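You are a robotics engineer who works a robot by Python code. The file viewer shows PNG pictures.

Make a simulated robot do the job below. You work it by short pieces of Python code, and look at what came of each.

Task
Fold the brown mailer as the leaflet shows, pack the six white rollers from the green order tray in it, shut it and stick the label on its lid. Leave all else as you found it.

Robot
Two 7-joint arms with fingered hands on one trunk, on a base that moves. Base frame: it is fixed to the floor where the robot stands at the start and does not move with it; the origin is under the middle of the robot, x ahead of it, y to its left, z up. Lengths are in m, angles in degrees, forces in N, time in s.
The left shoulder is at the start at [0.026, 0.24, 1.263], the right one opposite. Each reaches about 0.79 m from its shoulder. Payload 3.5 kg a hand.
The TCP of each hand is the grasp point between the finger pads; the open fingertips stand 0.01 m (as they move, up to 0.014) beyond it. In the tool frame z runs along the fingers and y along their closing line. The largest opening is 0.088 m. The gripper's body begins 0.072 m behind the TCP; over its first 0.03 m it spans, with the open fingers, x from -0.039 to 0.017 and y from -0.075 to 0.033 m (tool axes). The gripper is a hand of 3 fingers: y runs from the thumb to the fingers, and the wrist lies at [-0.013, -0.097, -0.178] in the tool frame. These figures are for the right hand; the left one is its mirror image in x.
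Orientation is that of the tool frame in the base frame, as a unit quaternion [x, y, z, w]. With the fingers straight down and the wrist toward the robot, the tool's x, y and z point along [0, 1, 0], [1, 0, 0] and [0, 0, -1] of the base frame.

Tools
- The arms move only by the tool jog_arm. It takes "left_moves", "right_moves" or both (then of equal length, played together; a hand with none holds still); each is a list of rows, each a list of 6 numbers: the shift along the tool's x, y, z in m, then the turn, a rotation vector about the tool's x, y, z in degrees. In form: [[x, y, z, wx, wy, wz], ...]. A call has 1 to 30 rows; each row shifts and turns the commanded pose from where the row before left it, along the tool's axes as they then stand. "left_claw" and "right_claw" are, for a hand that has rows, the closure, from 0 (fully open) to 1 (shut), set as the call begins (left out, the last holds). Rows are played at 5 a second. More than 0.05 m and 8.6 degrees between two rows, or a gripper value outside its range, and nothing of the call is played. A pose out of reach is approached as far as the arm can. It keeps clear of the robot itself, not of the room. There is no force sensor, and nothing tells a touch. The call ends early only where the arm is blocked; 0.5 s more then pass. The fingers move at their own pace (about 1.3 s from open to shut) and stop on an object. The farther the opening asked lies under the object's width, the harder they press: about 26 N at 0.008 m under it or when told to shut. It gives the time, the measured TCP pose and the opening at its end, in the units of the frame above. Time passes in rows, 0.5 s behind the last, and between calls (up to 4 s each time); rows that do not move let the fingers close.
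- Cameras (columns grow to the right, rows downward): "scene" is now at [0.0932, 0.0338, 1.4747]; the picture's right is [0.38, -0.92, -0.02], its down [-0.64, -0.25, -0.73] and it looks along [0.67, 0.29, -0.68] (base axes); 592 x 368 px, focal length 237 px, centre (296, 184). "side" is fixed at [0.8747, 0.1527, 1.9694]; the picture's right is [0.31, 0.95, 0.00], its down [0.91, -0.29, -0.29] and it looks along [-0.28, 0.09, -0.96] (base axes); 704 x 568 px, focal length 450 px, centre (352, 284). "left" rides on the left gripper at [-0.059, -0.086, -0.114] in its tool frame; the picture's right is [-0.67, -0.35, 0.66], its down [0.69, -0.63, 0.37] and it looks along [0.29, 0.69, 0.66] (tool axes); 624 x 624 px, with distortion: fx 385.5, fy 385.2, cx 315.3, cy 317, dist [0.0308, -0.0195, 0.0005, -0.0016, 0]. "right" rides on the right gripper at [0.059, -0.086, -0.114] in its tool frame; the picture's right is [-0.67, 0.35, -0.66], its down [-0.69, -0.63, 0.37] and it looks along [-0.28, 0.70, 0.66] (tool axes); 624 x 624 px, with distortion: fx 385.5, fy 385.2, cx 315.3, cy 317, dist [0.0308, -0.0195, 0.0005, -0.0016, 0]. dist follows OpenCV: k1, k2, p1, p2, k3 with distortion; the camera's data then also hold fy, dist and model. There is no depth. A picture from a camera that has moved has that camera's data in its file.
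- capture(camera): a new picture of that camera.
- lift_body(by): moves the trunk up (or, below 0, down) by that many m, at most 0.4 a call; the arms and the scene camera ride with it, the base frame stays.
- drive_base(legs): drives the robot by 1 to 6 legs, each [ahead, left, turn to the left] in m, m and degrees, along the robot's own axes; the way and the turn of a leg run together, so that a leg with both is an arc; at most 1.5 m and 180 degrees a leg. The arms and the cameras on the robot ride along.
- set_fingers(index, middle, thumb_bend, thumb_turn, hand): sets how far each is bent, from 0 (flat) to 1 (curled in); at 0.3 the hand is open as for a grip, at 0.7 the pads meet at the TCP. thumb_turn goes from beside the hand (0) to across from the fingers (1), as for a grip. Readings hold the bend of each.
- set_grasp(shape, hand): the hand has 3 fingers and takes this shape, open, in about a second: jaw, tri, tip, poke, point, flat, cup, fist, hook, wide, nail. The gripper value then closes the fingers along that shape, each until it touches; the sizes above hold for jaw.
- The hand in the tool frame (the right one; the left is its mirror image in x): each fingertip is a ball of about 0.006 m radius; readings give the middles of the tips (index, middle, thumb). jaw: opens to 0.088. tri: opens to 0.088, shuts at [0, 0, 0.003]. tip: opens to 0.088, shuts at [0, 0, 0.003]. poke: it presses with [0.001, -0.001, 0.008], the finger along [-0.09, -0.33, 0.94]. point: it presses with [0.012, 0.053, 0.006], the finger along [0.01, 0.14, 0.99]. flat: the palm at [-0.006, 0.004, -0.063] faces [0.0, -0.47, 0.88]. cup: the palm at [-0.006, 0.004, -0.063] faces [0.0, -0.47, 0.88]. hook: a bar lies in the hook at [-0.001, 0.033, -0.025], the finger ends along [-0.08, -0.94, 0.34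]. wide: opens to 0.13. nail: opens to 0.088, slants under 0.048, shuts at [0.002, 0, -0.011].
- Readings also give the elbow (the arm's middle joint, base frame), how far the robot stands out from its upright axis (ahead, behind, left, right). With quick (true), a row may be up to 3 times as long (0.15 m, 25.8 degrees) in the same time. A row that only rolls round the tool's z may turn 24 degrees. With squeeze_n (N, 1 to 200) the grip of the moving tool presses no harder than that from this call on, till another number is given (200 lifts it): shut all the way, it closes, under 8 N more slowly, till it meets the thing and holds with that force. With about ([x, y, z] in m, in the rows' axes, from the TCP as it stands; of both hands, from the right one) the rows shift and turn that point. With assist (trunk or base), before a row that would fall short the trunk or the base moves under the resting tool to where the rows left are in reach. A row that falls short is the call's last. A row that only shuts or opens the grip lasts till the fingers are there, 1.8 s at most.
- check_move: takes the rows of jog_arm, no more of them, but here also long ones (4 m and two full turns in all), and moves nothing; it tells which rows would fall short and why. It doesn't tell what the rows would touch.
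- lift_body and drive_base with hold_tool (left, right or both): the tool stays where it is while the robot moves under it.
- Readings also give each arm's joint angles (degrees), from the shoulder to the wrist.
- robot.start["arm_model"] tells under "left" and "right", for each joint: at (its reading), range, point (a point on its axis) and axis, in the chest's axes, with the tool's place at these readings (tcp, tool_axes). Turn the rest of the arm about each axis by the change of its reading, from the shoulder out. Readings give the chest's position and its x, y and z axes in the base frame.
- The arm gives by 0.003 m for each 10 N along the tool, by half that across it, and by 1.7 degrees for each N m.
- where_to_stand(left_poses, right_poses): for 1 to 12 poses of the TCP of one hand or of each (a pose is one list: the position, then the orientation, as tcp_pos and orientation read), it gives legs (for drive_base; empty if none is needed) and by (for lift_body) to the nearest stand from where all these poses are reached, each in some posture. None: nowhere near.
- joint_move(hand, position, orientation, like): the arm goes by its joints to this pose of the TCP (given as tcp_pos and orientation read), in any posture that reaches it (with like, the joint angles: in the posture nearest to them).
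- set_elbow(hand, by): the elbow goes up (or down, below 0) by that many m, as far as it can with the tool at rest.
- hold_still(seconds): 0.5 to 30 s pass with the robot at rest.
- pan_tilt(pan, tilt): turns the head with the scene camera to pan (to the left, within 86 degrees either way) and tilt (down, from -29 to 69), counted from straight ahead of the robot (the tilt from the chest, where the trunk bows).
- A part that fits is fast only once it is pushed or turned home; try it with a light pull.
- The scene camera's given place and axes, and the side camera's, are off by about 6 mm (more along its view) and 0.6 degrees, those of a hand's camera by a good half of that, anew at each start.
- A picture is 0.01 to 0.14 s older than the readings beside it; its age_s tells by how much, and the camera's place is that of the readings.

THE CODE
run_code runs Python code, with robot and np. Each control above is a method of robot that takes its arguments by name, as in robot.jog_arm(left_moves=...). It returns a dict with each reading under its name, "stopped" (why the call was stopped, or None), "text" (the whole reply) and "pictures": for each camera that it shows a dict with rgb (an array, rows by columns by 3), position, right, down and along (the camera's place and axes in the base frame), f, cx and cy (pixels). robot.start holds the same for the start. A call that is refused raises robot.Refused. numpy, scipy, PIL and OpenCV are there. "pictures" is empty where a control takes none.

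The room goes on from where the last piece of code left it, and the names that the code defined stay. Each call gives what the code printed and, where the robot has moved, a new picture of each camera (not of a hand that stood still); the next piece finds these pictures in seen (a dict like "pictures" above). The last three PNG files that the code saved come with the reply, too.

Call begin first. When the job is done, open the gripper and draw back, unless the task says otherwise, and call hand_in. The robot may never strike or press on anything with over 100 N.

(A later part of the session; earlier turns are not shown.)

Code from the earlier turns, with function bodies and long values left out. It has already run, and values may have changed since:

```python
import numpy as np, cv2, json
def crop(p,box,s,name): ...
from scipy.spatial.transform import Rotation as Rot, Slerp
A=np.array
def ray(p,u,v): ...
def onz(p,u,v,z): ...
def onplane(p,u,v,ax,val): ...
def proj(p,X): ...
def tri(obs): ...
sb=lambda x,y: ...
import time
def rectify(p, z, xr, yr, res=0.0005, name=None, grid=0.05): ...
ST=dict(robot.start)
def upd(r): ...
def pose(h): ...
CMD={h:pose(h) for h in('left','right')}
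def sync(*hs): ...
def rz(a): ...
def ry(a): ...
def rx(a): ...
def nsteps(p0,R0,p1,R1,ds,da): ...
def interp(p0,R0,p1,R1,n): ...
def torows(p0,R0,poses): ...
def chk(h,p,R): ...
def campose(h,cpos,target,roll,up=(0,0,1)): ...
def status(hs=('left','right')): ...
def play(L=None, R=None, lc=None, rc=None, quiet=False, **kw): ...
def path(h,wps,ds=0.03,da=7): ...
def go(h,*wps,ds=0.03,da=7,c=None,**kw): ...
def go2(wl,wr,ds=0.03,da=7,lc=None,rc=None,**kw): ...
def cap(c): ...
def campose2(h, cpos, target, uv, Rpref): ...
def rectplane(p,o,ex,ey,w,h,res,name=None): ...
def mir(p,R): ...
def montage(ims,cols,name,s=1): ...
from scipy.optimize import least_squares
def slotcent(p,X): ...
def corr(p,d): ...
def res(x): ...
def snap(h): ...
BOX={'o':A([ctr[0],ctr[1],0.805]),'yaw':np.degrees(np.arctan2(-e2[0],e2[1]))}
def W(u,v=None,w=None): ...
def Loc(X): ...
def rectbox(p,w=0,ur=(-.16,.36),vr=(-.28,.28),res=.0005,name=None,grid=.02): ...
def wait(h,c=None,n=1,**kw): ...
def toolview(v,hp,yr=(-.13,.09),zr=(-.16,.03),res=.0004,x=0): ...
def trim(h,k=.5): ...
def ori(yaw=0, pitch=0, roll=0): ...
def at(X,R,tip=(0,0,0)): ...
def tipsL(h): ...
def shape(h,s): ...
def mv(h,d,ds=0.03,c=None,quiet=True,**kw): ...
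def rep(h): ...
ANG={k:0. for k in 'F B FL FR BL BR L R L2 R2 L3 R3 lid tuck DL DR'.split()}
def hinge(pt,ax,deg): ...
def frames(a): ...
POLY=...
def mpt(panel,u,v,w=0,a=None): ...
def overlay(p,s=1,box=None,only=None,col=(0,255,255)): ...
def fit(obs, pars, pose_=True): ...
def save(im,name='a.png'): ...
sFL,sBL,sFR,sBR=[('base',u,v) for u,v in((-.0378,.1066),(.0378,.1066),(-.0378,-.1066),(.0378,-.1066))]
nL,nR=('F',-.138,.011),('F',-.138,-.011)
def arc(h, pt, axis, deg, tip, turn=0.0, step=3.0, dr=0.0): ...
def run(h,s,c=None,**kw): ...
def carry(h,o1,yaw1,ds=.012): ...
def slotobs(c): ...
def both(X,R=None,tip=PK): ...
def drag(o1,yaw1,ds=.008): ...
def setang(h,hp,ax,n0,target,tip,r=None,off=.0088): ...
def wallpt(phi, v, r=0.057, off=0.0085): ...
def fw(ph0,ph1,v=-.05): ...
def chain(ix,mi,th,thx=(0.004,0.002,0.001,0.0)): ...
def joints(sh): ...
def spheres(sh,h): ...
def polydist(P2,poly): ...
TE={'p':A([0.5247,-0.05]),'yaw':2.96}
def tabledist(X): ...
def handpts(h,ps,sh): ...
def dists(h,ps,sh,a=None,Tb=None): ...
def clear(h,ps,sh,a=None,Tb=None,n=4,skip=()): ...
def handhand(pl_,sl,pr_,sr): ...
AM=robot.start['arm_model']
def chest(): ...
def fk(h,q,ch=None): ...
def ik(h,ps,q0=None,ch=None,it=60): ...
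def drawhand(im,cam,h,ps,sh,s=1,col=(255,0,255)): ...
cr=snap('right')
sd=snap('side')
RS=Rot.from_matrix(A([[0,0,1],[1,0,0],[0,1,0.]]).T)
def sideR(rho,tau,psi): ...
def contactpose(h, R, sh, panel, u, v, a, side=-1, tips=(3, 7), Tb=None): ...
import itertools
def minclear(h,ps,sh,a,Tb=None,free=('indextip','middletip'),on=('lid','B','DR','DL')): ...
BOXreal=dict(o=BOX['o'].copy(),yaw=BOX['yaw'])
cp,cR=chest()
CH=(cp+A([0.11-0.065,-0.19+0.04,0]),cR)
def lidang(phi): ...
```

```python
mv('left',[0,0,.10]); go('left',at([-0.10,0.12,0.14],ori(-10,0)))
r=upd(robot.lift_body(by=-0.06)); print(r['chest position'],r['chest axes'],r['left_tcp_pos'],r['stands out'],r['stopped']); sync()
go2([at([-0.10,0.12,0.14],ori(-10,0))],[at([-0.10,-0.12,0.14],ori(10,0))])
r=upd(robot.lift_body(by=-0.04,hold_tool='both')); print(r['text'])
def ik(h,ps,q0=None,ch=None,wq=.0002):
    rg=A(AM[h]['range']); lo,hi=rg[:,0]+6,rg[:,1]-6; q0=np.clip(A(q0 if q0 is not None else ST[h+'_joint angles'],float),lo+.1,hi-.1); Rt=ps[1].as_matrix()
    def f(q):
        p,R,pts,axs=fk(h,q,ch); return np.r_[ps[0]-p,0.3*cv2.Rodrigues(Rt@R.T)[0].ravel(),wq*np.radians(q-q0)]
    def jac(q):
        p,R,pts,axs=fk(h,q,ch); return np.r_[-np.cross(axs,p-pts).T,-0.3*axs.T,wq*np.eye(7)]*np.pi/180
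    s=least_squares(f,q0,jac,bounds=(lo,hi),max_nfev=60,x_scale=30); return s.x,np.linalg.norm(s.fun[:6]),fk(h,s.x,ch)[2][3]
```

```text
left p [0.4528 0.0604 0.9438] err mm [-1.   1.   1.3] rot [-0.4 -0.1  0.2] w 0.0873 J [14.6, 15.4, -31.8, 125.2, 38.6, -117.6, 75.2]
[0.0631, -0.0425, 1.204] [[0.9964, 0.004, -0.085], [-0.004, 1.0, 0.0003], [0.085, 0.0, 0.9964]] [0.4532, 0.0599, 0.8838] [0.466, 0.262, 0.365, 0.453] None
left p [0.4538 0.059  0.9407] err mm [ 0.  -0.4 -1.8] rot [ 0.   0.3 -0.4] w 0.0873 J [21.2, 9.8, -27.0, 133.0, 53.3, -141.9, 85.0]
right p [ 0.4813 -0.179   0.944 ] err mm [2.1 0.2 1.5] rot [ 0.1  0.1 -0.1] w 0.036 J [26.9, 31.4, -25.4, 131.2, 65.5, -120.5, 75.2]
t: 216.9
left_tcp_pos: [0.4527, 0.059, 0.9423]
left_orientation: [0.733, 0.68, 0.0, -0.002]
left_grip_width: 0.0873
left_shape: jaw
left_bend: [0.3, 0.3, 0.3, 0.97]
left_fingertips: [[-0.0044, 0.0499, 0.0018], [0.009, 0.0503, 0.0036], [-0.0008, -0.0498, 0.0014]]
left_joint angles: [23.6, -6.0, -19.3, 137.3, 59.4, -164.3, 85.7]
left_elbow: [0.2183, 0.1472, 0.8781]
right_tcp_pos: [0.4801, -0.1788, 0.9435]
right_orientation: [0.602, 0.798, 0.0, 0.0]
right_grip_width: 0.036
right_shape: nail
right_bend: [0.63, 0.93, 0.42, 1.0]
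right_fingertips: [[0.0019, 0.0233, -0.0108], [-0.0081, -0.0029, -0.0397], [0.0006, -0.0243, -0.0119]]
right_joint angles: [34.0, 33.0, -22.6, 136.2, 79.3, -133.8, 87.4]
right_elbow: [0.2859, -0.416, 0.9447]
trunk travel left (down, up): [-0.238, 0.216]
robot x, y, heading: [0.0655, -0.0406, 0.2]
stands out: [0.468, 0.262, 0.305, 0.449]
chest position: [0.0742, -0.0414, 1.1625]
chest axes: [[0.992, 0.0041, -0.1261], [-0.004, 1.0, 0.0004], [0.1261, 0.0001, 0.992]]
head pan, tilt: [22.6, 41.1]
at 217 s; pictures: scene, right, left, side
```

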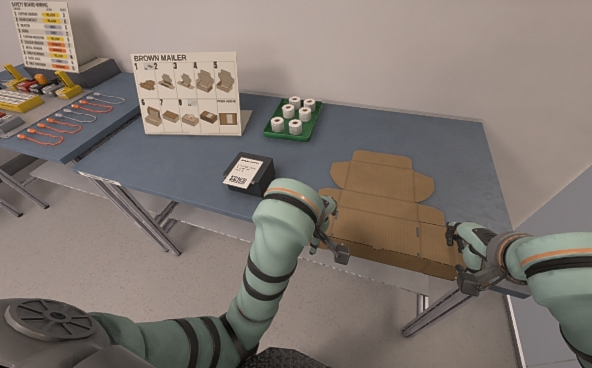

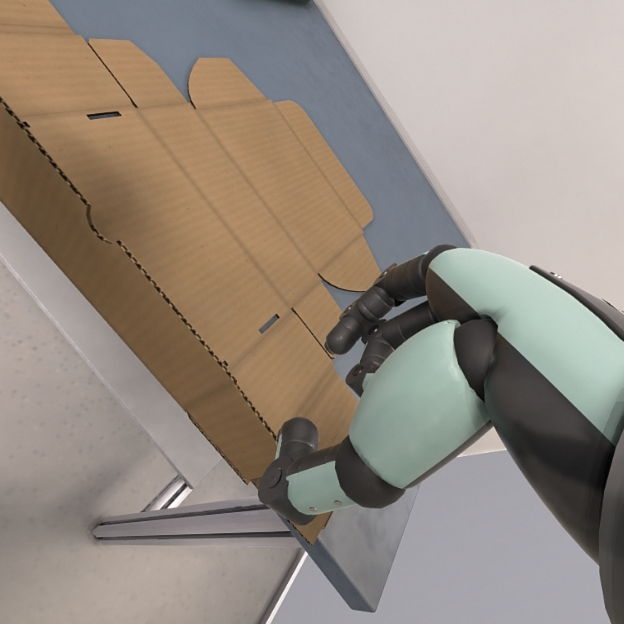

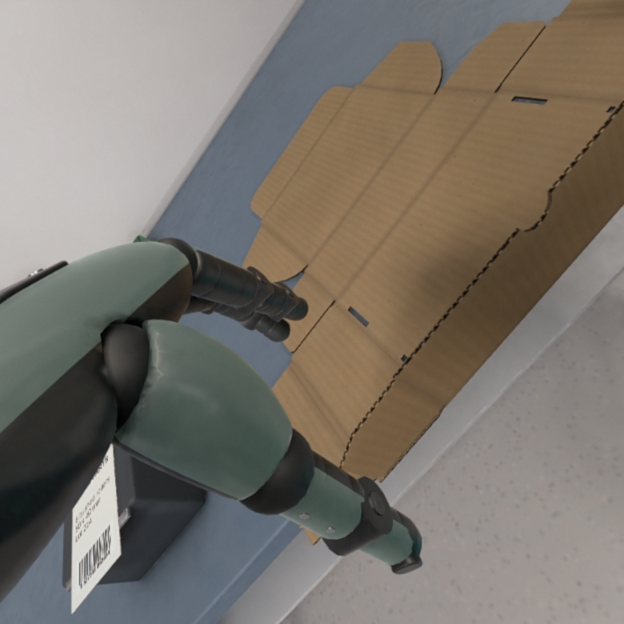

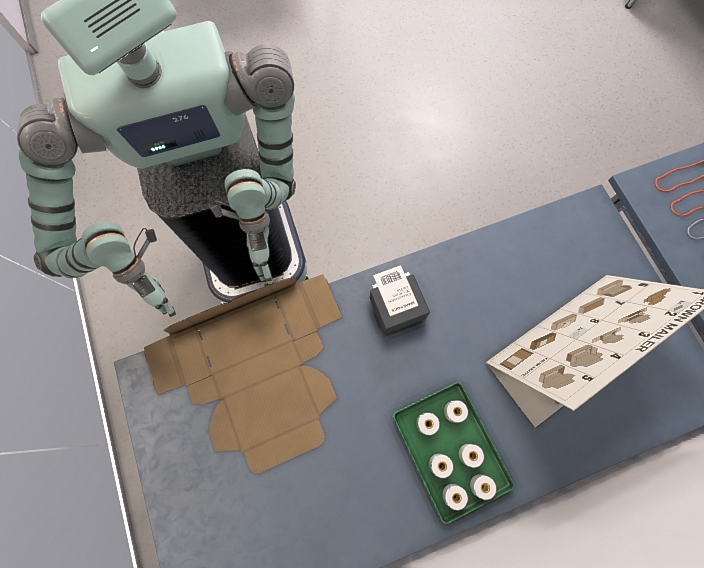

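```python
from scipy.optimize import minimize
BOX['o']=A([0.625,-0.25,0.8025]); BOX['yaw']=-17
cp,cR=chest(); CH=(cp+A([0.20-0.065,-0.19+0.04,0]),cR)
def softpen(h,ps,sh,a,free,on,marg=.008,Tb=None):
    D,N=dists(h,ps,sh,a,Tb); N=A(N); big=np.isin(N,['wrist','cam'])*.012+np.isin(N,['palm','thenar'])*.002; fr=np.isin(N,free); s=0
    for k,d in D.items():
        d=d-big
        if k in on: d=np.where(fr,9,d)
        s+=(np.maximum(marg-d,0)**2).sum()
    return s*1e6
t0=time.time(); PLAN={}
for shn in(.45,.75,'hook'):
    x=A([60,0,10,.175,-.093]); q=A([40,20,0,60,40,-60,50.]); PLAN[shn]=[]
    for phi in(0,25,50,70,90,110,131):
        a=dict(ANG,B=phi,lid=lidang(phi)); xp=x.copy()
        def f(y):
            y=y*A([1,1,1,.001,.001]); ps=contactpose('right',sideR(*y[:3]),shn,'lid',y[3],y[4],a)
            return softpen('right',ps,shn,a,('indextip','middletip'),('lid','B','DR'))+.02*((y[:3]-xp[:3])**2).sum()+.01*(y[2]-10)**2+.005*(y[0]-20)**2+.3*((y[3]-.172)*1e3)**2+1.*((y[4]+.094)*1e3)**2
        r=minimize(f,x/A([1,1,1,.001,.001]),method='Powell',options=dict(maxfev=350,xtol=.3,ftol=.01)); x=r.x*A([1,1,1,.001,.001])
        ps=contactpose('right',sideR(*x[:3]),shn,'lid',x[3],x[4],a); q,e,el=ik('right',ps,q,CH); PLAN[shn].append((phi,x.copy()))
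        print(shn,phi,x[:3].round(),x[3:].round(3),clear('right',ps,shn,a,n=3,skip=['indextip','middletip']),'| ik',q.round(),round(e,3),el.round(2))
BOX.update(o=BOXreal['o'].copy(),yaw=BOXreal['yaw']); print(time.time()-t0)
```

```text
0.45 0 [ 59. -17.  11.] [ 0.172 -0.094] index-lid:7 index-DR:7 palm-DR:13 | ik [  32.    9.   32.   57.  104. -105.   85.] 0.0 [ 0.41 -0.48  0.9 ]
0.45 25 [ 51. -17.  11.] [ 0.172 -0.094] index-lid:9 index-DR:9 middle-lid:12 | ik [  27.    6.   32.   75.  106. -104.   89.] 0.0 [ 0.38 -0.46  0.89]
0.45 50 [ 45. -17.  10.] [ 0.172 -0.094] middle-lid:10 middle-DR:10 index-lid:12 | ik [  22.    1.   32.   89.  106. -104.   92.] 0.0 [ 0.35 -0.44  0.87]
0.45 70 [ 39. -17.  10.] [ 0.172 -0.094] middle-lid:8 middle-DR:8 thenar-DR:13 | ik [  17.   -3.   32.  100.  106. -103.   90.] 0.0 [ 0.32 -0.42  0.86]
0.45 90 [ 24. -16.  17.] [ 0.172 -0.094] middle-lid:7 middle-DR:8 thenar-DR:10 | ik [  13.   -7.   33.  103.  113. -106.   74.] 0.0 [ 0.3  -0.4   0.86]
0.45 110 [ 4. -9. 22.] [ 0.172 -0.094] middle-lid:7 middle-DR:8 thenar-DR:10 | ik [  10.  -12.   36.  102.  121. -112.   53.] 0.0 [ 0.28 -0.38  0.86]
0.45 131 [-15.   4.  26.] [ 0.17  -0.095] middle-lid:8 middle-DR:8 thenar-DR:9 | ik [   9.  -12.   37.  100.  128. -122.   32.] 0.0 [ 0.28 -0.38  0.86]
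0.75 0 [ 59. -17.  11.] [ 0.172 -0.094] index-lid:7 index-DR:7 thenar-DR:11 | ik [  34.   10.   33.   53.  102. -103.   82.] 0.0 [ 0.42 -0.48  0.91]
0.75 25 [ 51. -17.  10.] [ 0.172 -0.094] index-lid:9 index-DR:9 thenar-DR:10 | ik [  29.    6.   33.   71.  103. -103.   87.] 0.0 [ 0.39 -0.46  0.89]
0.75 50 [ 43. -18.   8.] [ 0.172 -0.094] thenar-DR:10 middle-lid:10 middle-DR:10 | ik [ 22.  -1.  33.  88. 102. -99.  86.] 0.0 [ 0.35 -0.43  0.87]
0.75 70 [ 34. -21.   8.] [ 0.172 -0.094] middle-lid:9 middle-DR:9 thenar-DR:10 | ik [ 17.  -7.  34.  96. 106. -97.  78.] 0.0 [ 0.32 -0.41  0.87]
0.75 90 [ 17. -14.   7.] [ 0.172 -0.094] middle-lid:7 middle-DR:8 thenar-DR:9 | ik [ 10. -15.  35. 106. 104. -95.  59.] 0.0 [ 0.29 -0.37  0.87]
0.75 110 [-4. -1.  1.] [ 0.172 -0.095] middle-DR:7 middle-lid:7 thenar-DR:10 | ik [ -3. -17.  25. 114. 102. -80.  27.] 0.0 [ 0.23 -0.36  0.87]
0.75 131 [-20.   3.  -5.] [ 0.175 -0.098] middle-DR:6 thenar-DR:7 middle-lid:8 | ik [-13. -17.  18. 113. 113. -70.  -5.] 0.0 [ 0.18 -0.35  0.88]
hook 0 [ 29. -14.  18.] [ 0.169 -0.096] index-lid:6 palm-DR:6 thumbtip-DR:7 | ik [ 28.  10.  26.  54. 116. -92.  46.] 0.0 [ 0.39 -0.48  0.89]
hook 25 [61. -6. -5.] [ 0.166 -0.099] thumb-DR:-7 thenar-DR:5 index-DR:5 | ik [ 19.   7.  18.  94.  85. -87. 111.] 0.0 [ 0.34 -0.47  0.87]
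hook 50 [ 63. -27.  19.] [ 0.172 -0.094] thenar-DR:9 middle-lid:11 middle-DR:16 | ik [  29.   13.   23.   71.  126. -115.  109.] 0.0 [ 0.4  -0.49  0.9 ]
hook 70 [ 55. -27.  16.] [ 0.172 -0.094] middle-lid:9 thenar-DR:11 palm-BR:14 | ik [  20.    6.   25.   88.  120. -108.  106.] 0.0 [ 0.35 -0.47  0.87]
hook 90 [ 41. -22.  18.] [ 0.172 -0.094] middle-lid:7 thenar-DR:10 middle-DR:11 | ik [  13.    0.   26.  101.  116. -106.   96.] 0.0 [ 0.31 -0.44  0.86]
hook 110 [ 23. -12.  22.] [ 0.172 -0.094] middle-lid:7 thenar-DR:10 middle-DR:10 | ik [   8.   -6.   27.  108.  114. -108.   75.] 0.0 [ 0.28 -0.41  0.86]
hook 131 [ 4.  0. 22.] [ 0.172 -0.094] middle-lid:7 thenar-DR:10 middle-DR:10 | ik [   2.  -14.   30.  111.  114. -111.   48.] 0.0 [ 0.25 -0.37  0.86]
10.773833990097046
at 217 s; pictures: none, as the robot has not moved
```

```python
r=upd(robot.lift_body(by=0.05,hold_tool='both')); sync(); shape('right','jaw')
R0_=ori(0,0)
go2([at([-.0722,.094,.10],R0_)],[at([-.0722,-.094,.10],R0_)],lc=.6,rc=.6); trim('left'); trim('right')
cl,cr=snap('left'),snap('right'); ob=slotobs(cl)+slotobs(cr); print(len(ob)); fit(ob,[])
go2([at([-.0722,.094,.045],R0_)],[at([-.0722,-.094,.045],R0_)],ds=.015); 
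print(handhand(pose('left'),.6,pose('right'),.6))
cl,cr=snap('left'),snap('right')
montage([overlay(cl),overlay(cr)],2,'a.png')
```

```text
left p [0.484  0.037  0.9004] err mm [-0.2  0.5 -2.1] rot [ 0.2 -0.3  0.2] w 0.0496 J [24.4, 12.2, -35.6, 119.3, 39.1, -128.1, 93.0]
right p [ 0.5042 -0.1499  0.9043] err mm [0.1 0.5 1.8] rot [-0.1 -0.2 -0.1] w 0.0409 J [26.3, 23.6, -32.4, 120.4, 47.7, -114.8, 79.0]
5
box [ 0.5734 -0.0507  0.8025] 6.26 {} res [ 4.4  8.9 -2.8 -1.9  7.6 -2.2 -2.8  4.1  3.5 -7.8]
left p [0.4922 0.0348 0.8507] err mm [ 0.8 -0.1  3.2] rot [ 0.2 -0.3  0.2] w 0.0344 J [24.4, 17.3, -41.9, 112.2, 32.5, -113.4, 93.0]
right p [ 0.5124 -0.1535  0.8501] err mm [ 0.5 -1.5  2.6] rot [-0.1 -0.2 -0. ] w 0.0342 J [24.1, 25.9, -36.9, 112.9, 38.3, -99.1, 74.1]
cam/cam:20
at 222 s; pictures: scene, right, left, side, a.png
```

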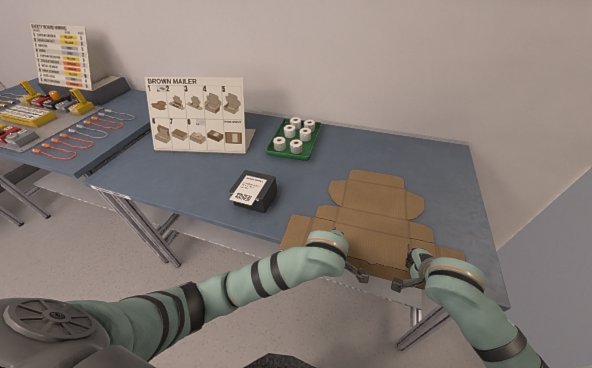

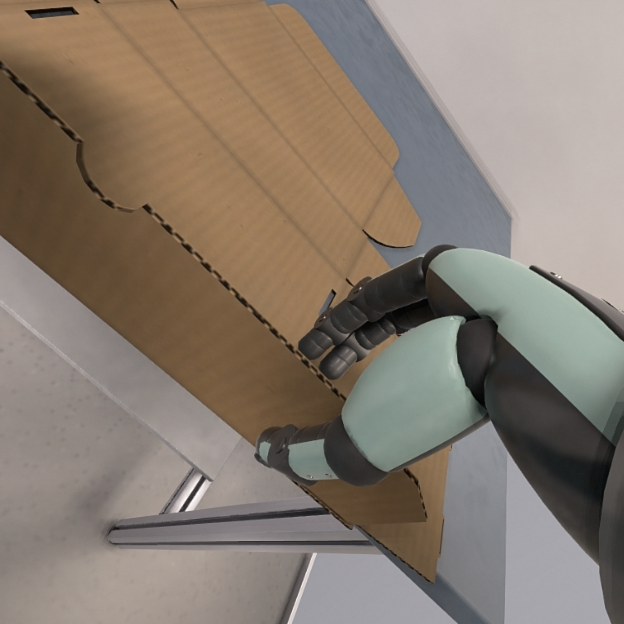

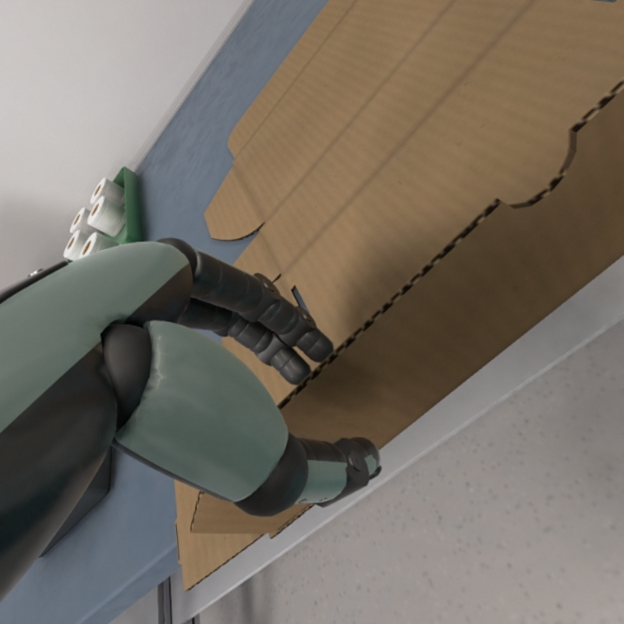

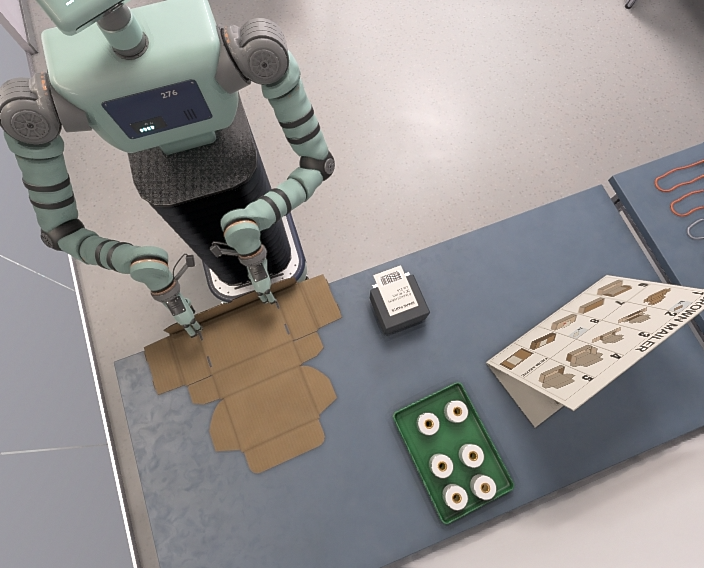

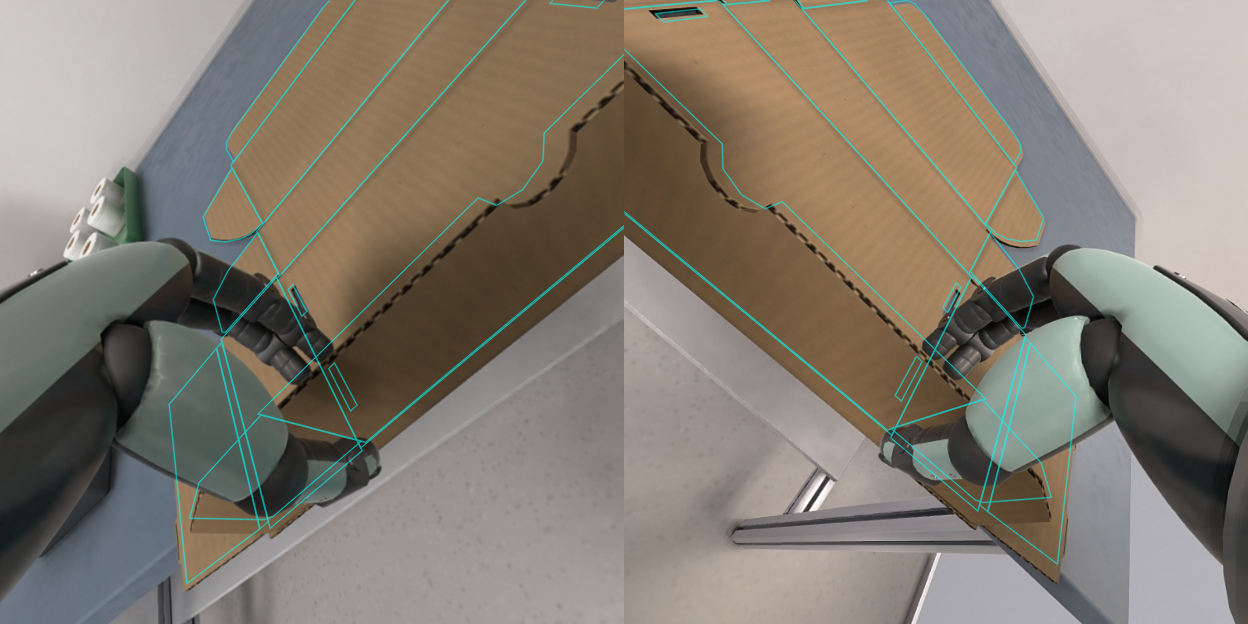

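```python
BOX.update(o=BOXreal['o'].copy(),yaw=BOXreal['yaw'])
fit([(cl,nL,(496,199)),(cl,nR,(572,127)),(cr,nL,(82,140)),(cr,nR,(147,204)),(cr,sBL,(51,12)),(cl,('DL',.199,.160),(211,237)),(cr,('DR',.199,-.160),(414,244))],['F'])
go2([at([-.0722,.094,.045],R0_)],[at([-.0722,-.094,.045],R0_)],quiet=True)
play([CMD['left']]*3,[CMD['right']]*3,1,1,squeeze_n=8); rep('left'); rep('right')
cl,cr=snap('left'),snap('right')
montage([overlay(cl),overlay(cr)],2,'a.png')
```

```text
box [ 0.5686 -0.0522  0.8025] 6.11 {'F': 89.0} res [-2.3  4.6 -8.1  9.4  3.7 12.3  1.3  7.6  2.1  5.5  0.9  4.  -2.1 -0.7]
left p [0.4866 0.0327 0.8489] err mm [-0.2 -0.8  1.4] rot [-0.1  0.1  0.4] w 0.0011 J [24.0, 16.8, -41.8, 112.6, 32.8, -114.3, 93.1]
right p [ 0.5079 -0.1542  0.8502] err mm [ 1.1 -0.8  2.7] rot [-0.1 -0.2 -0.1] w 0.0 J [23.2, 26.2, -36.9, 114.0, 38.2, -99.5, 74.4]
l cmd [-72.2  94.   45. ] err [-0.3 -0.8  1.4] tips [[-70.8, 87.9, 43.0], [-70.7, 102.6, 42.8], [-80.9, 92.9, 44.7]] bend [0.71, 0.71, 0.66, 1.0]
r cmd [-72.2 -94.   45. ] err [ 1.  -0.9  2.7] tips [[-67.5, -90.5, 43.7], [-66.2, -103.5, 45.7], [-78.5, -94.4, 45.4]] bend [0.7, 0.71, 0.69, 1.0]
at 225 s; pictures: scene, right, left, side, a.png
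```

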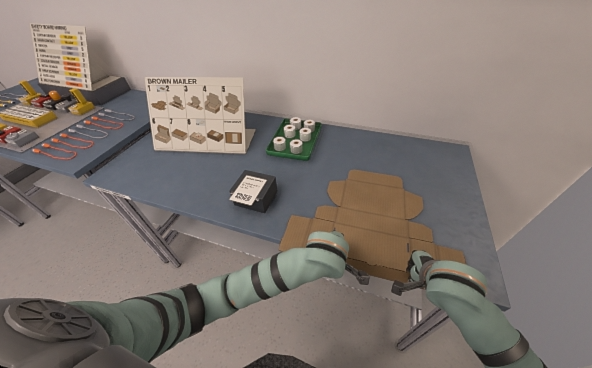

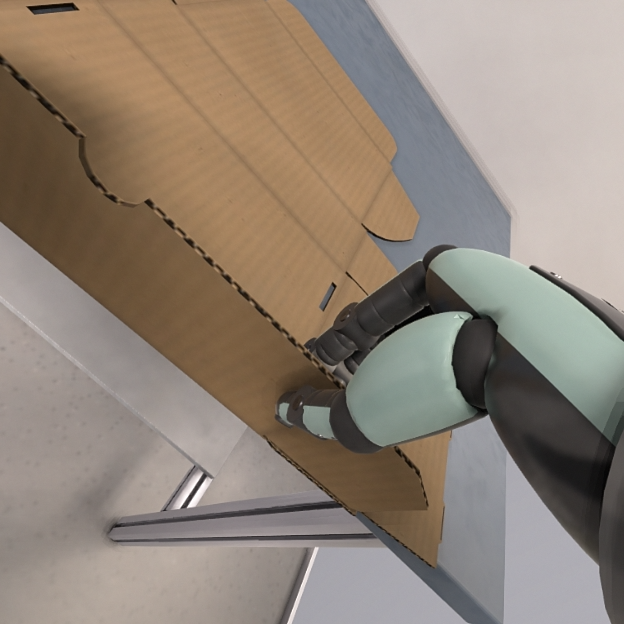

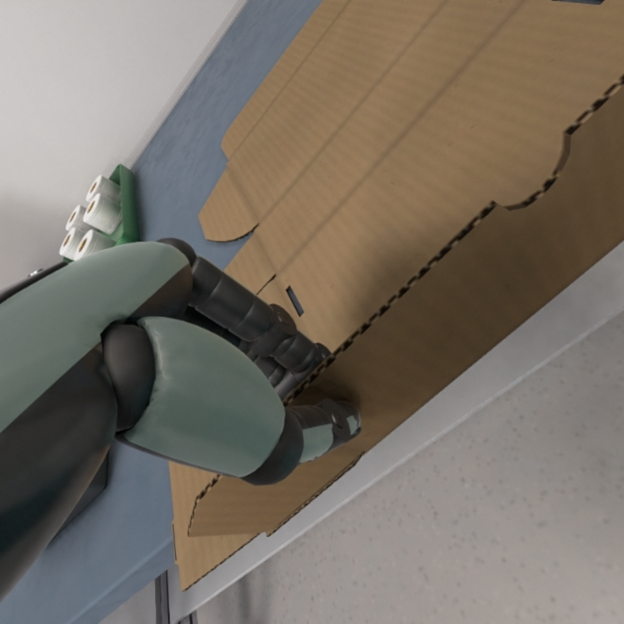

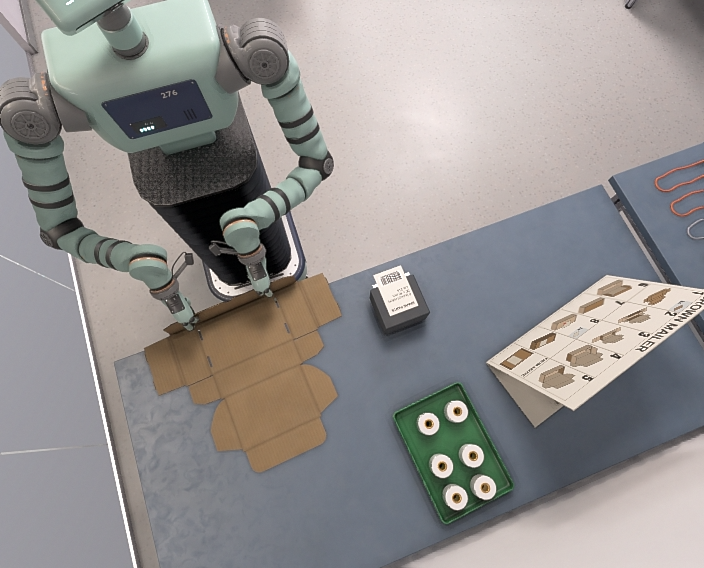

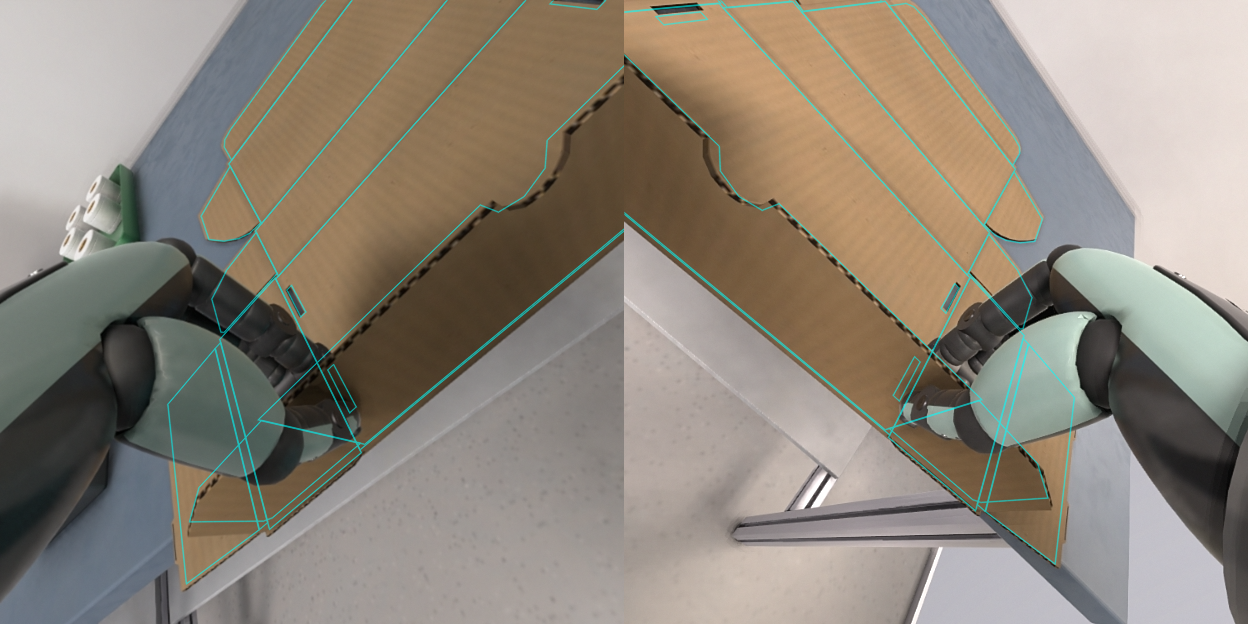

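```python
mv('left',[0,0,.002]); mv('right',[0,0,.002])
def drag(o1,yaw1,ds=.008,hs=('left','right')):
    o0=BOX['o'].copy(); y0=BOX['yaw']; o1=A([o1[0],o1[1],o0[2]]); n=max(int(np.ceil(np.linalg.norm(o1-o0)/ds)),int(np.ceil(abs(yaw1-y0)/2.5)),1)
    S_={h:[carry(h,o0+(o1-o0)*i/n,y0+(yaw1-y0)*i/n)[0] for i in range(1,n+1)] for h in hs}
    play(S_.get('left'),S_.get('right')); BOX['o']=o1; BOX['yaw']=yaw1
drag([0.625,-0.10],-17)
def drive(legs,carrybox=False,**kw):
    a=A(ST['robot x, y, heading']); r=upd(robot.drive_base(legs=legs,**kw)); b=A(r['robot x, y, heading']); print('base',b,r['stopped'])
    Rz=rz(b[2]-a[2]); f=lambda p:A([b[0],b[1],0])+Rz.apply(p-A([a[0],a[1],0]))
    if carrybox: BOX['o']=f(BOX['o']); BOX['yaw']+=b[2]-a[2]
    sync()
drive([[0,-0.15,0]],True)
sd=snap('side'); save(overlay(sd,2.5,(50,200,450,520))); print(ST['right_elbow'])
```

```text
left p [0.5856 0.0112 0.8502] err mm [2.2 0.2 0.7] rot [ 0.1 -0.1  0. ] w 0.0012 J [41.5, 23.0, -44.3, 92.1, 44.1, -83.8, 63.1]
right p [ 0.5299 -0.1686  0.8499] err mm [1.4 0.2 0.4] rot [-0.   0.3 -0.1] w 0.0 J [23.4, 15.6, -31.3, 107.8, 30.9, -114.4, 92.2]
base [ 0.0666 -0.1985  0.    ] None
[0.2269, -0.4947, 0.9415]
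at 230 s; pictures: scene, right, left, side, a.png
```

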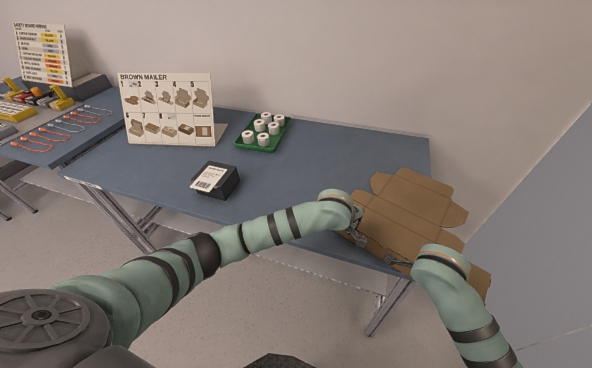

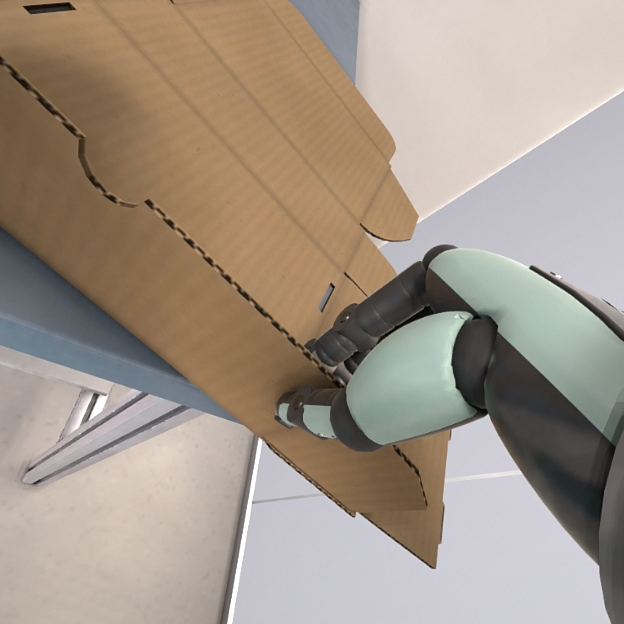

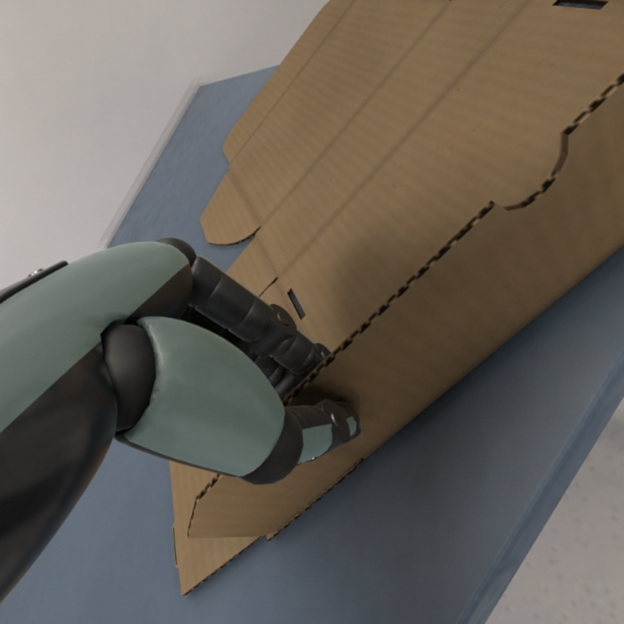

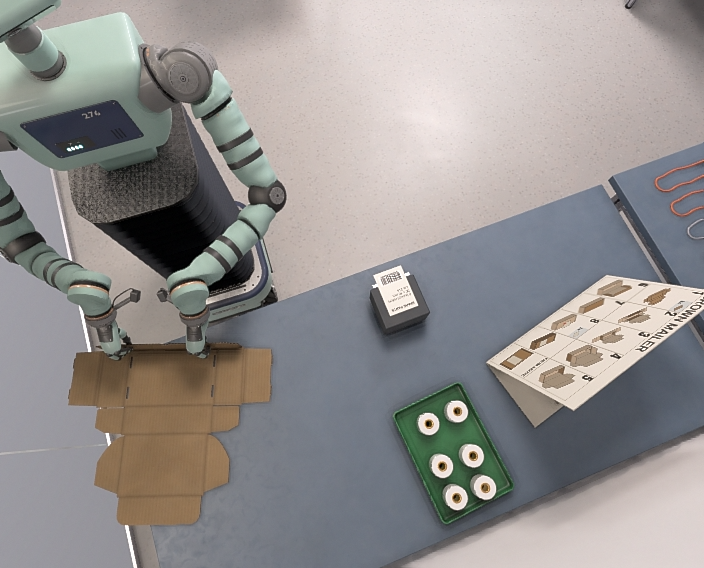

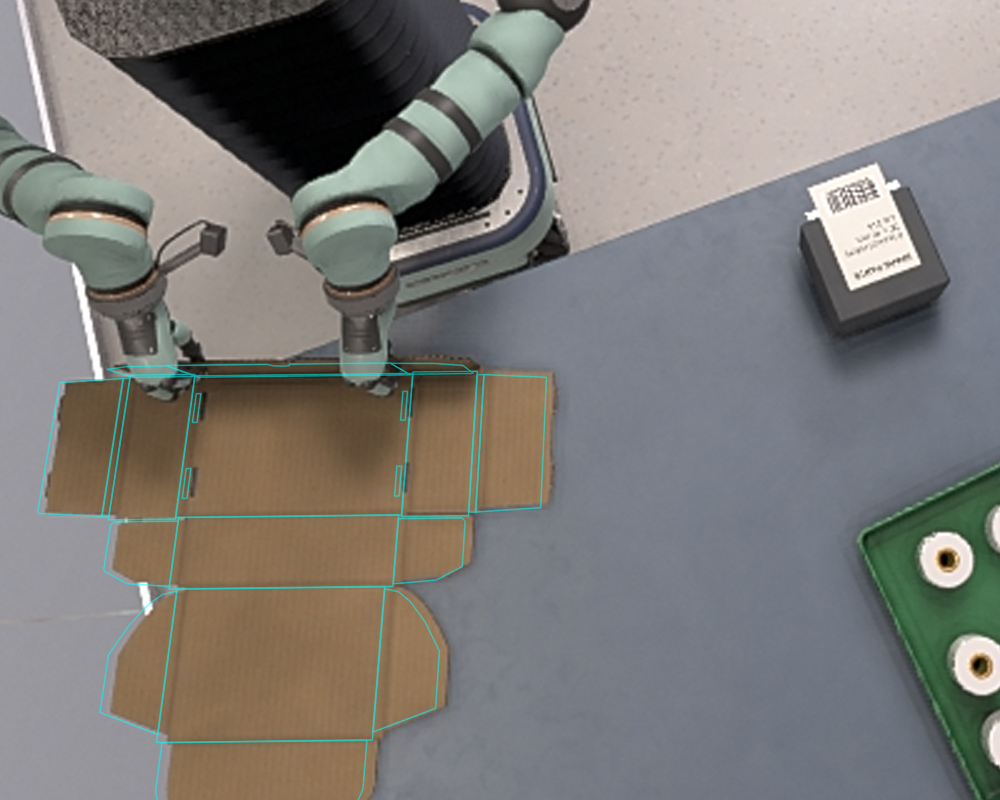

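```python
mv('left',[0,0,-.002]); mv('right',[0,0,-.002])
play([CMD['left']]*2,[CMD['right']]*2,.45,.45,quiet=True)
go2([at([-.0722,.10,.13],R0_),at([-.09,.12,.15],ori(5,0))],[at([-.0722,-.10,.13],R0_),at([-.09,-.12,.15],ori(10,0))])
drive([[0.13,0,0]])
go2([at([-.02,.12,.17],ori(-10,-10))],[at([.0,-.13,.17],ori(20,-10))]); trim('left'); trim('right')
cl,cr=snap('left'),snap('right')
montage([overlay(cl,1.2),overlay(cr,1.2)],2,'a.png')
```

```text
left p [ 0.5767 -0.1168  0.9532] err mm [1.3 1.8 0.7] rot [-0.3 -0.4  0. ] w 0.0467 J [42.6, 23.8, -31.7, 106.7, 57.6, -110.1, 72.6]
right p [ 0.5047 -0.3464  0.9525] err mm [0.3 1.5 0. ] rot [-0.1 -0.1 -0.3] w 0.0466 J [25.4, 15.2, -20.8, 125.8, 53.7, -139.1, 90.2]
base [ 0.1957 -0.1978 -0.    ] None
left p [ 0.6423 -0.1399  0.9722] err mm [ 0.  -0.6 -0.3] rot [ 0.2  0.1 -0.3] w 0.0467 J [45.9, 23.8, -33.2, 112.9, 81.5, -127.4, 76.5]
right p [ 0.5878 -0.3841  0.9716] err mm [ 0.4 -0.1 -0.9] rot [ 0. -0.  0.] w 0.0466 J [25.7, 24.6, -13.7, 132.7, 96.7, -162.7, 106.8]
at 239 s; pictures: scene, right, left, side, a.png
```

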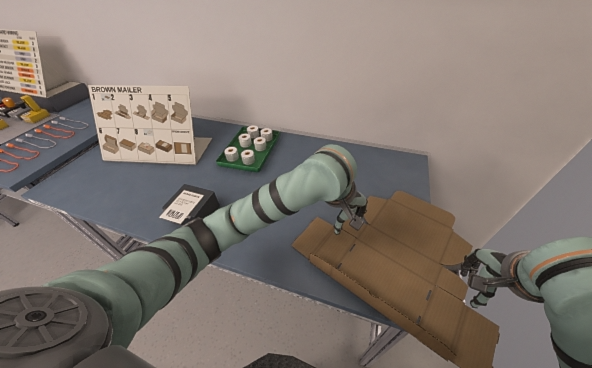

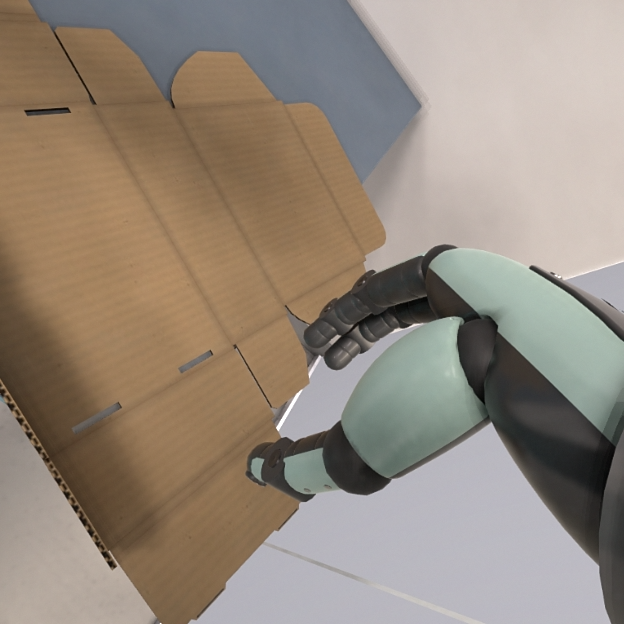

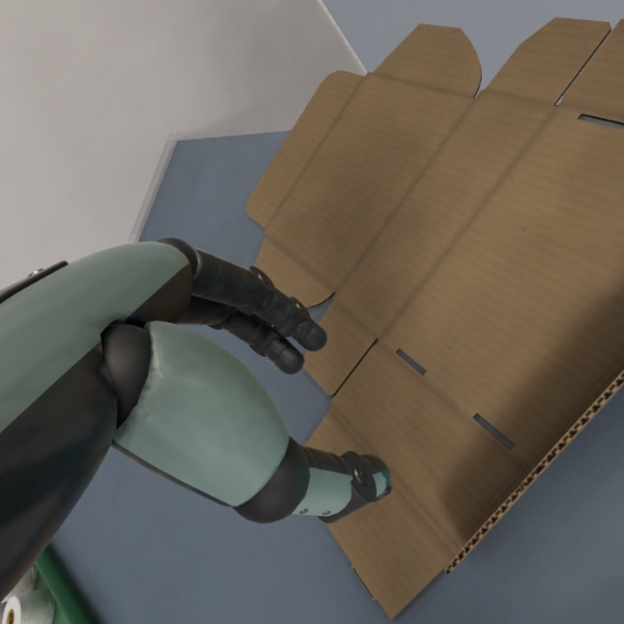

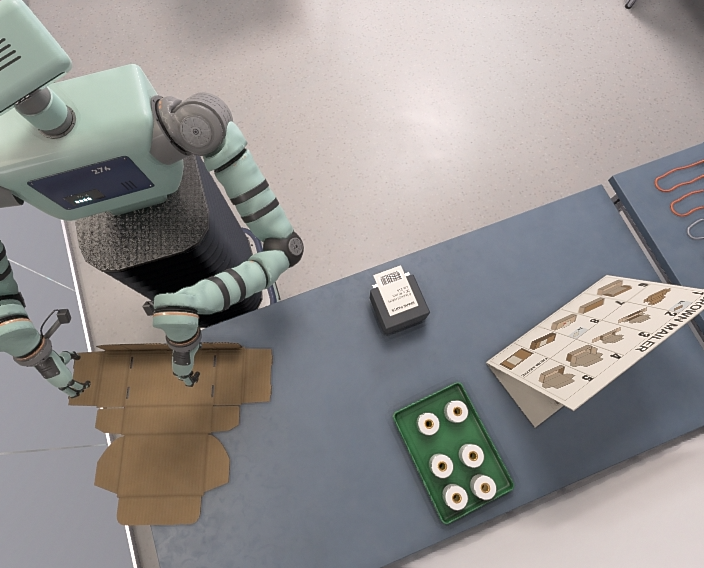

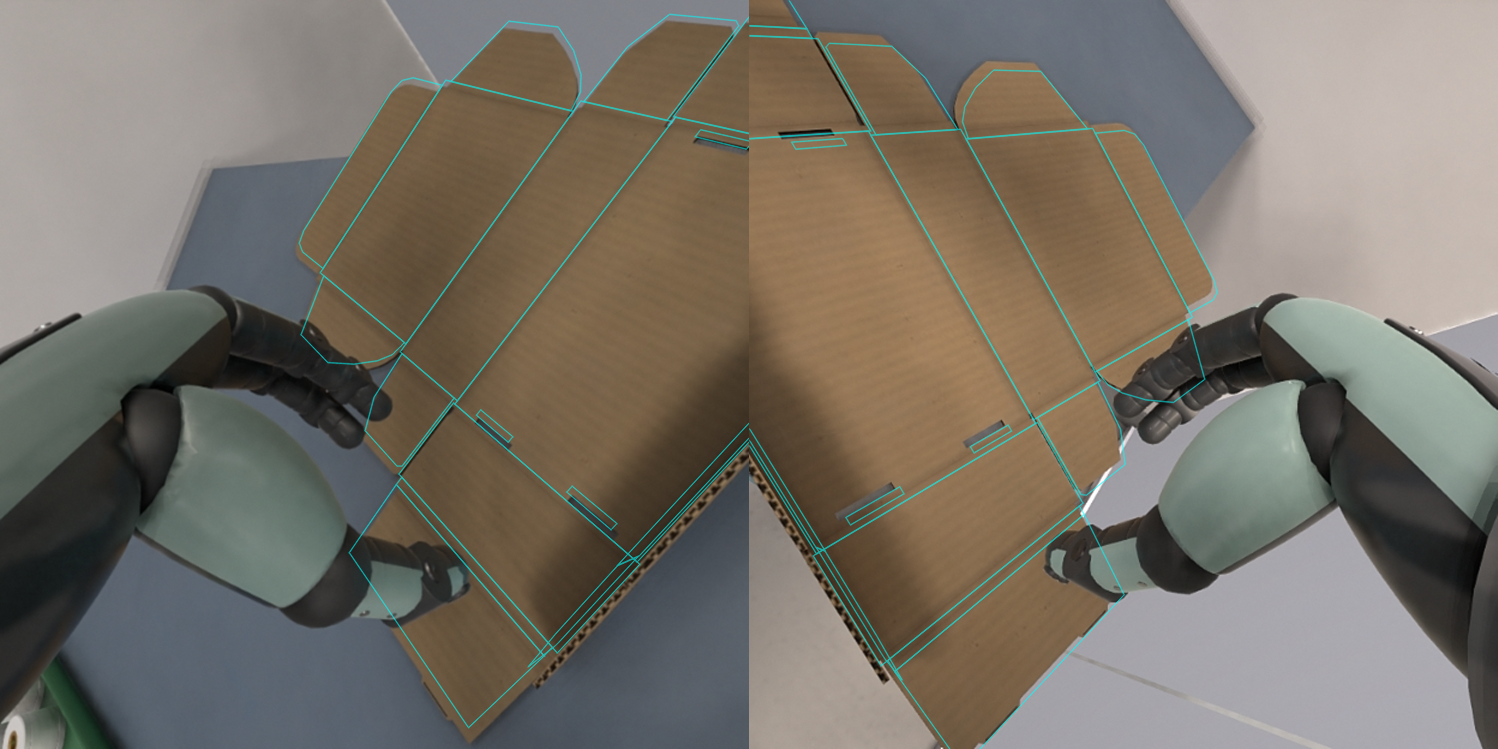

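```python
fit([(cl,sBL,(411,362)),(cl,sFL,(494,431)),(cl,sBR,(603,121)),(cr,sBL,(47,111)),(cr,sBR,(196,362)),(cr,sFR,(96,417)),(cl,('FL',-.121,.177),(445,570)),(cr,('FR',-.121,-.177),(117,566))],['F'])
for c_,px in((cr,(422,105)),(cr,(364,181)),(cl,(176,140)),(cl,(290,131))):
    X=onz(c_,*px,.8); n=A([np.cos(np.radians(2.96)),np.sin(np.radians(2.96))]); print(X,'right of TE',-((X[:2]-TE['p'])@A([-n[1],n[0]])))
def forearm(h,ps,q,ch=None):
    pts=fk(h,q,ch)[2]; return np.linspace(pts[3],pts[5],10)
def armclear(h,ps,q,a,ch=None):
    X=forearm(h,ps,q,ch); Xl=Loc(X); T=frames(a); o={'table':tabledist(X).min()-.042}
    for k,pl_ in POLY.items():
        Ti=np.linalg.inv(T[k]); z=Xl@Ti[:3,:3].T+Ti[:3,3]; o[k]=np.hypot(polydist(z[:,:2],pl_[0]),z[:,2]).min()-.042
    k=min(o,key=o.get); return 'arm-%s:%.0f'%(k,o[k]*1000)
SCH=A([(0,55,-12,11),(25,50,-13,11),(50,44,-14,10),(70,38,-15,11),(90,24,-13,17),(110,4,-7,22),(135,-16,5,27)],float)
def backpose(phi,gap=0,dv=0,lid=None):
    a=dict(ANG,B=phi,lid=lidang(phi) if lid is None else lid); R=sideR(*[np.interp(phi,SCH[:,0],SCH[:,i]) for i in(1,2,3)])
    p,R=contactpose('right',R,.45,'lid',.172,-.094+dv,a); n=rz(BOX['yaw']).apply(frames(a)['lid'][:3,2]); return (p-n*gap,R),a
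q=A([30,25,0,70,60,-70,60.])
for phi in(0,25,50,70,90,110,131):
    ps,a=backpose(phi); q,e,el=ik('right',ps,q); print(phi,clear('right',ps,.45,a,n=3,skip=['indextip','middletip']),armclear('right',ps,q,a),q.round(),round(e,3),el.round(2))
ps,a=backpose(0,.004); print(clear('right',ps,.45,a,n=6))
```

```text
box [ 0.6233 -0.2545  0.8025] -16.76 {'F': 88.0} res [ 1.1  0.5  0.3  0.9 -1.1  1.6  1.2  3.2 -0.8 -0.2  1.2  1.  -0.8  0.5 -0.5 -0.4]
[ 1.2159 -0.3532  0.8   ] right of TE 0.33845585973482306
[ 0.957  -0.3681  0.8   ] right of TE 0.3400213817219239
[ 1.2239 -0.3541  0.8   ] right of TE 0.3397855797675935
[ 0.9509 -0.3676  0.8   ] right of TE 0.33917900101951526
0 index-lid:6 index-DR:6 palm-DR:9 arm-R3:44 [ 33.  14.  22.  39. 105. -90.  64.] 0.0 [ 0.41 -0.5   0.97]
25 index-lid:9 index-DR:9 middle-lid:12 arm-R3:66 [ 26.  12.  21.  61. 106. -91.  74.] 0.0 [ 0.38 -0.5   0.95]
50 middle-lid:10 middle-DR:10 index-lid:11 arm-R3:80 [ 18.   8.  21.  78. 106. -89.  77.] 0.0 [ 0.33 -0.48  0.93]
70 middle-lid:8 middle-DR:8 thenar-DR:12 arm-R3:83 [ 12.   5.  21.  87. 107. -88.  74.] 0.0 [ 0.3  -0.47  0.92]
90 middle-lid:8 middle-DR:8 thenar-DR:8 arm-R3:74 [  8.   1.  22.  91. 113. -92.  60.] 0.0 [ 0.28 -0.45  0.91]
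110 middle-lid:8 middle-DR:8 thenar-DR:8 arm-R3:50 [  4.  -2.  24.  90. 121. -98.  36.] 0.0 [ 0.26 -0.44  0.91]
131 thenar-DR:6 thumb-DR:7 middle-lid:8 arm-R3:36 [   3.   -3.   25.   87.  127. -106.   16.] 0.0 [ 0.25 -0.43  0.91]
indextip-lid:4 indextip-DR:7 index-lid:10 index-DR:10 palm-DR:12 middletip-lid:12
at 239 s; pictures: none, as the robot has not moved
```

```python
def pathclear(h,poses,sh,a=None,skip=()):
    best=(9,)
    for i,ps in enumerate(poses):
        D,N=dists(h,ps,sh,a)
        for k,d in D.items():
            d=np.where([(n in skip or (n,k) in skip) for n in N],9,d); j=d.argmin()
            if d[j]<best[0]: best=(d[j],N[j],k,i)
    return '%s-%s:%.0f at %d/%d'%(best[1],best[2],best[0]*1000,best[3],len(poses))
def chkp(h,poses):
    idx=np.unique(np.linspace(0,len(poses)-1,min(30,len(poses))).round().astype(int))
    return robot.check_move(**{h+'_moves':torows(*CMD[h],[poses[i] for i in idx])})['text'].split('\n')[0][:400]
Rl=ori(-80,0)
s=path('left',[at([0.0,0.0,0.10],Rl),at([0,0,0.015],Rl)]); print(pathclear('left',s,0),min(handhand(p,0,CMD['right'],.45) for p in s[-3:]))
pin,_=backpose(0,.005,-.10)
sr=path('right',[at([0.06,-0.24,0.15],ori(30,10)),(pin[0]+[0,0,.12],pin[1]),pin,backpose(0,.005)[0]]); print(pathclear('right',sr,.45)); print(chkp('right',sr))
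print(chkp('right',sr+[backpose(p)[0] for p in range(0,135,6)]))
```

```text
middletip-base:6 at 13/14 middle/indextip:112
indextip-DR:5 at 28/31
every row is in reach
every row is in reach
at 239 s; pictures: scene, side
```

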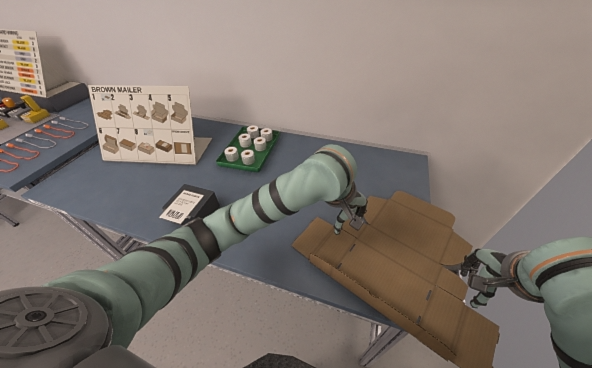

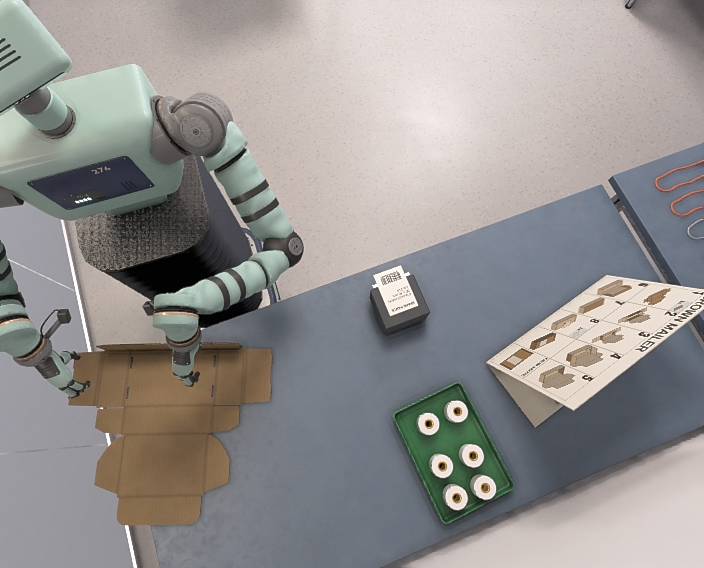

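```python
go('right',at([0.06,-0.24,0.15],ori(30,10))); print(ST['right_elbow'])
go('left',at([0.0,0.0,0.10],Rl),at([0,0,0.018],Rl),c=0); trim('left')
go('left',at([0,0,0.005],Rl),ds=.005,quiet=True); rep('left')
go('right',(pin[0]+[0,0,.12],pin[1])); print(ST['right_elbow']); trim('right')
ps=pin; q,e,el=ik('right',ps); print(armclear('right',ps,q,ANG),el)
```

```text
right p [ 0.6108 -0.5009  0.952 ] err mm [-0.7  0.7 -0.5] rot [ 0.2  0.1 -0.1] w 0.0466 J [4.9, 21.4, 14.8, 131.6, 67.0, -105.1, 28.6]
[0.2666, -0.5532, 0.9325]
left p [ 0.6209 -0.252   0.8223] err mm [-2.4  2.5  1.8] rot [ 0.2 -0.1 -0. ] w 0.0833 J [44.2, 12.2, -44.3, 77.7, 87.4, -83.7, -24.3]
l cmd [0. 0. 5.] err [0.1 0.4 4.2] tips [[4.3, -49.9, 7.7], [17.5, -47.1, 6.5], [-10.0, 49.6, 7.8]] bend [0.3, 0.3, 0.34, 0.97]
right p [ 0.7151 -0.4973  0.9302] err mm [-0.8 -0.3  0.1] rot [ 0.3 -0.   0.1] w 0.0466 J [24.0, 24.6, 23.1, 67.3, 119.3, -105.5, 93.4]
[0.3684, -0.5606, 0.9682]
arm-R3:117 [ 0.4234 -0.5568  1.0003]
at 250 s; pictures: scene, right, left, side
```

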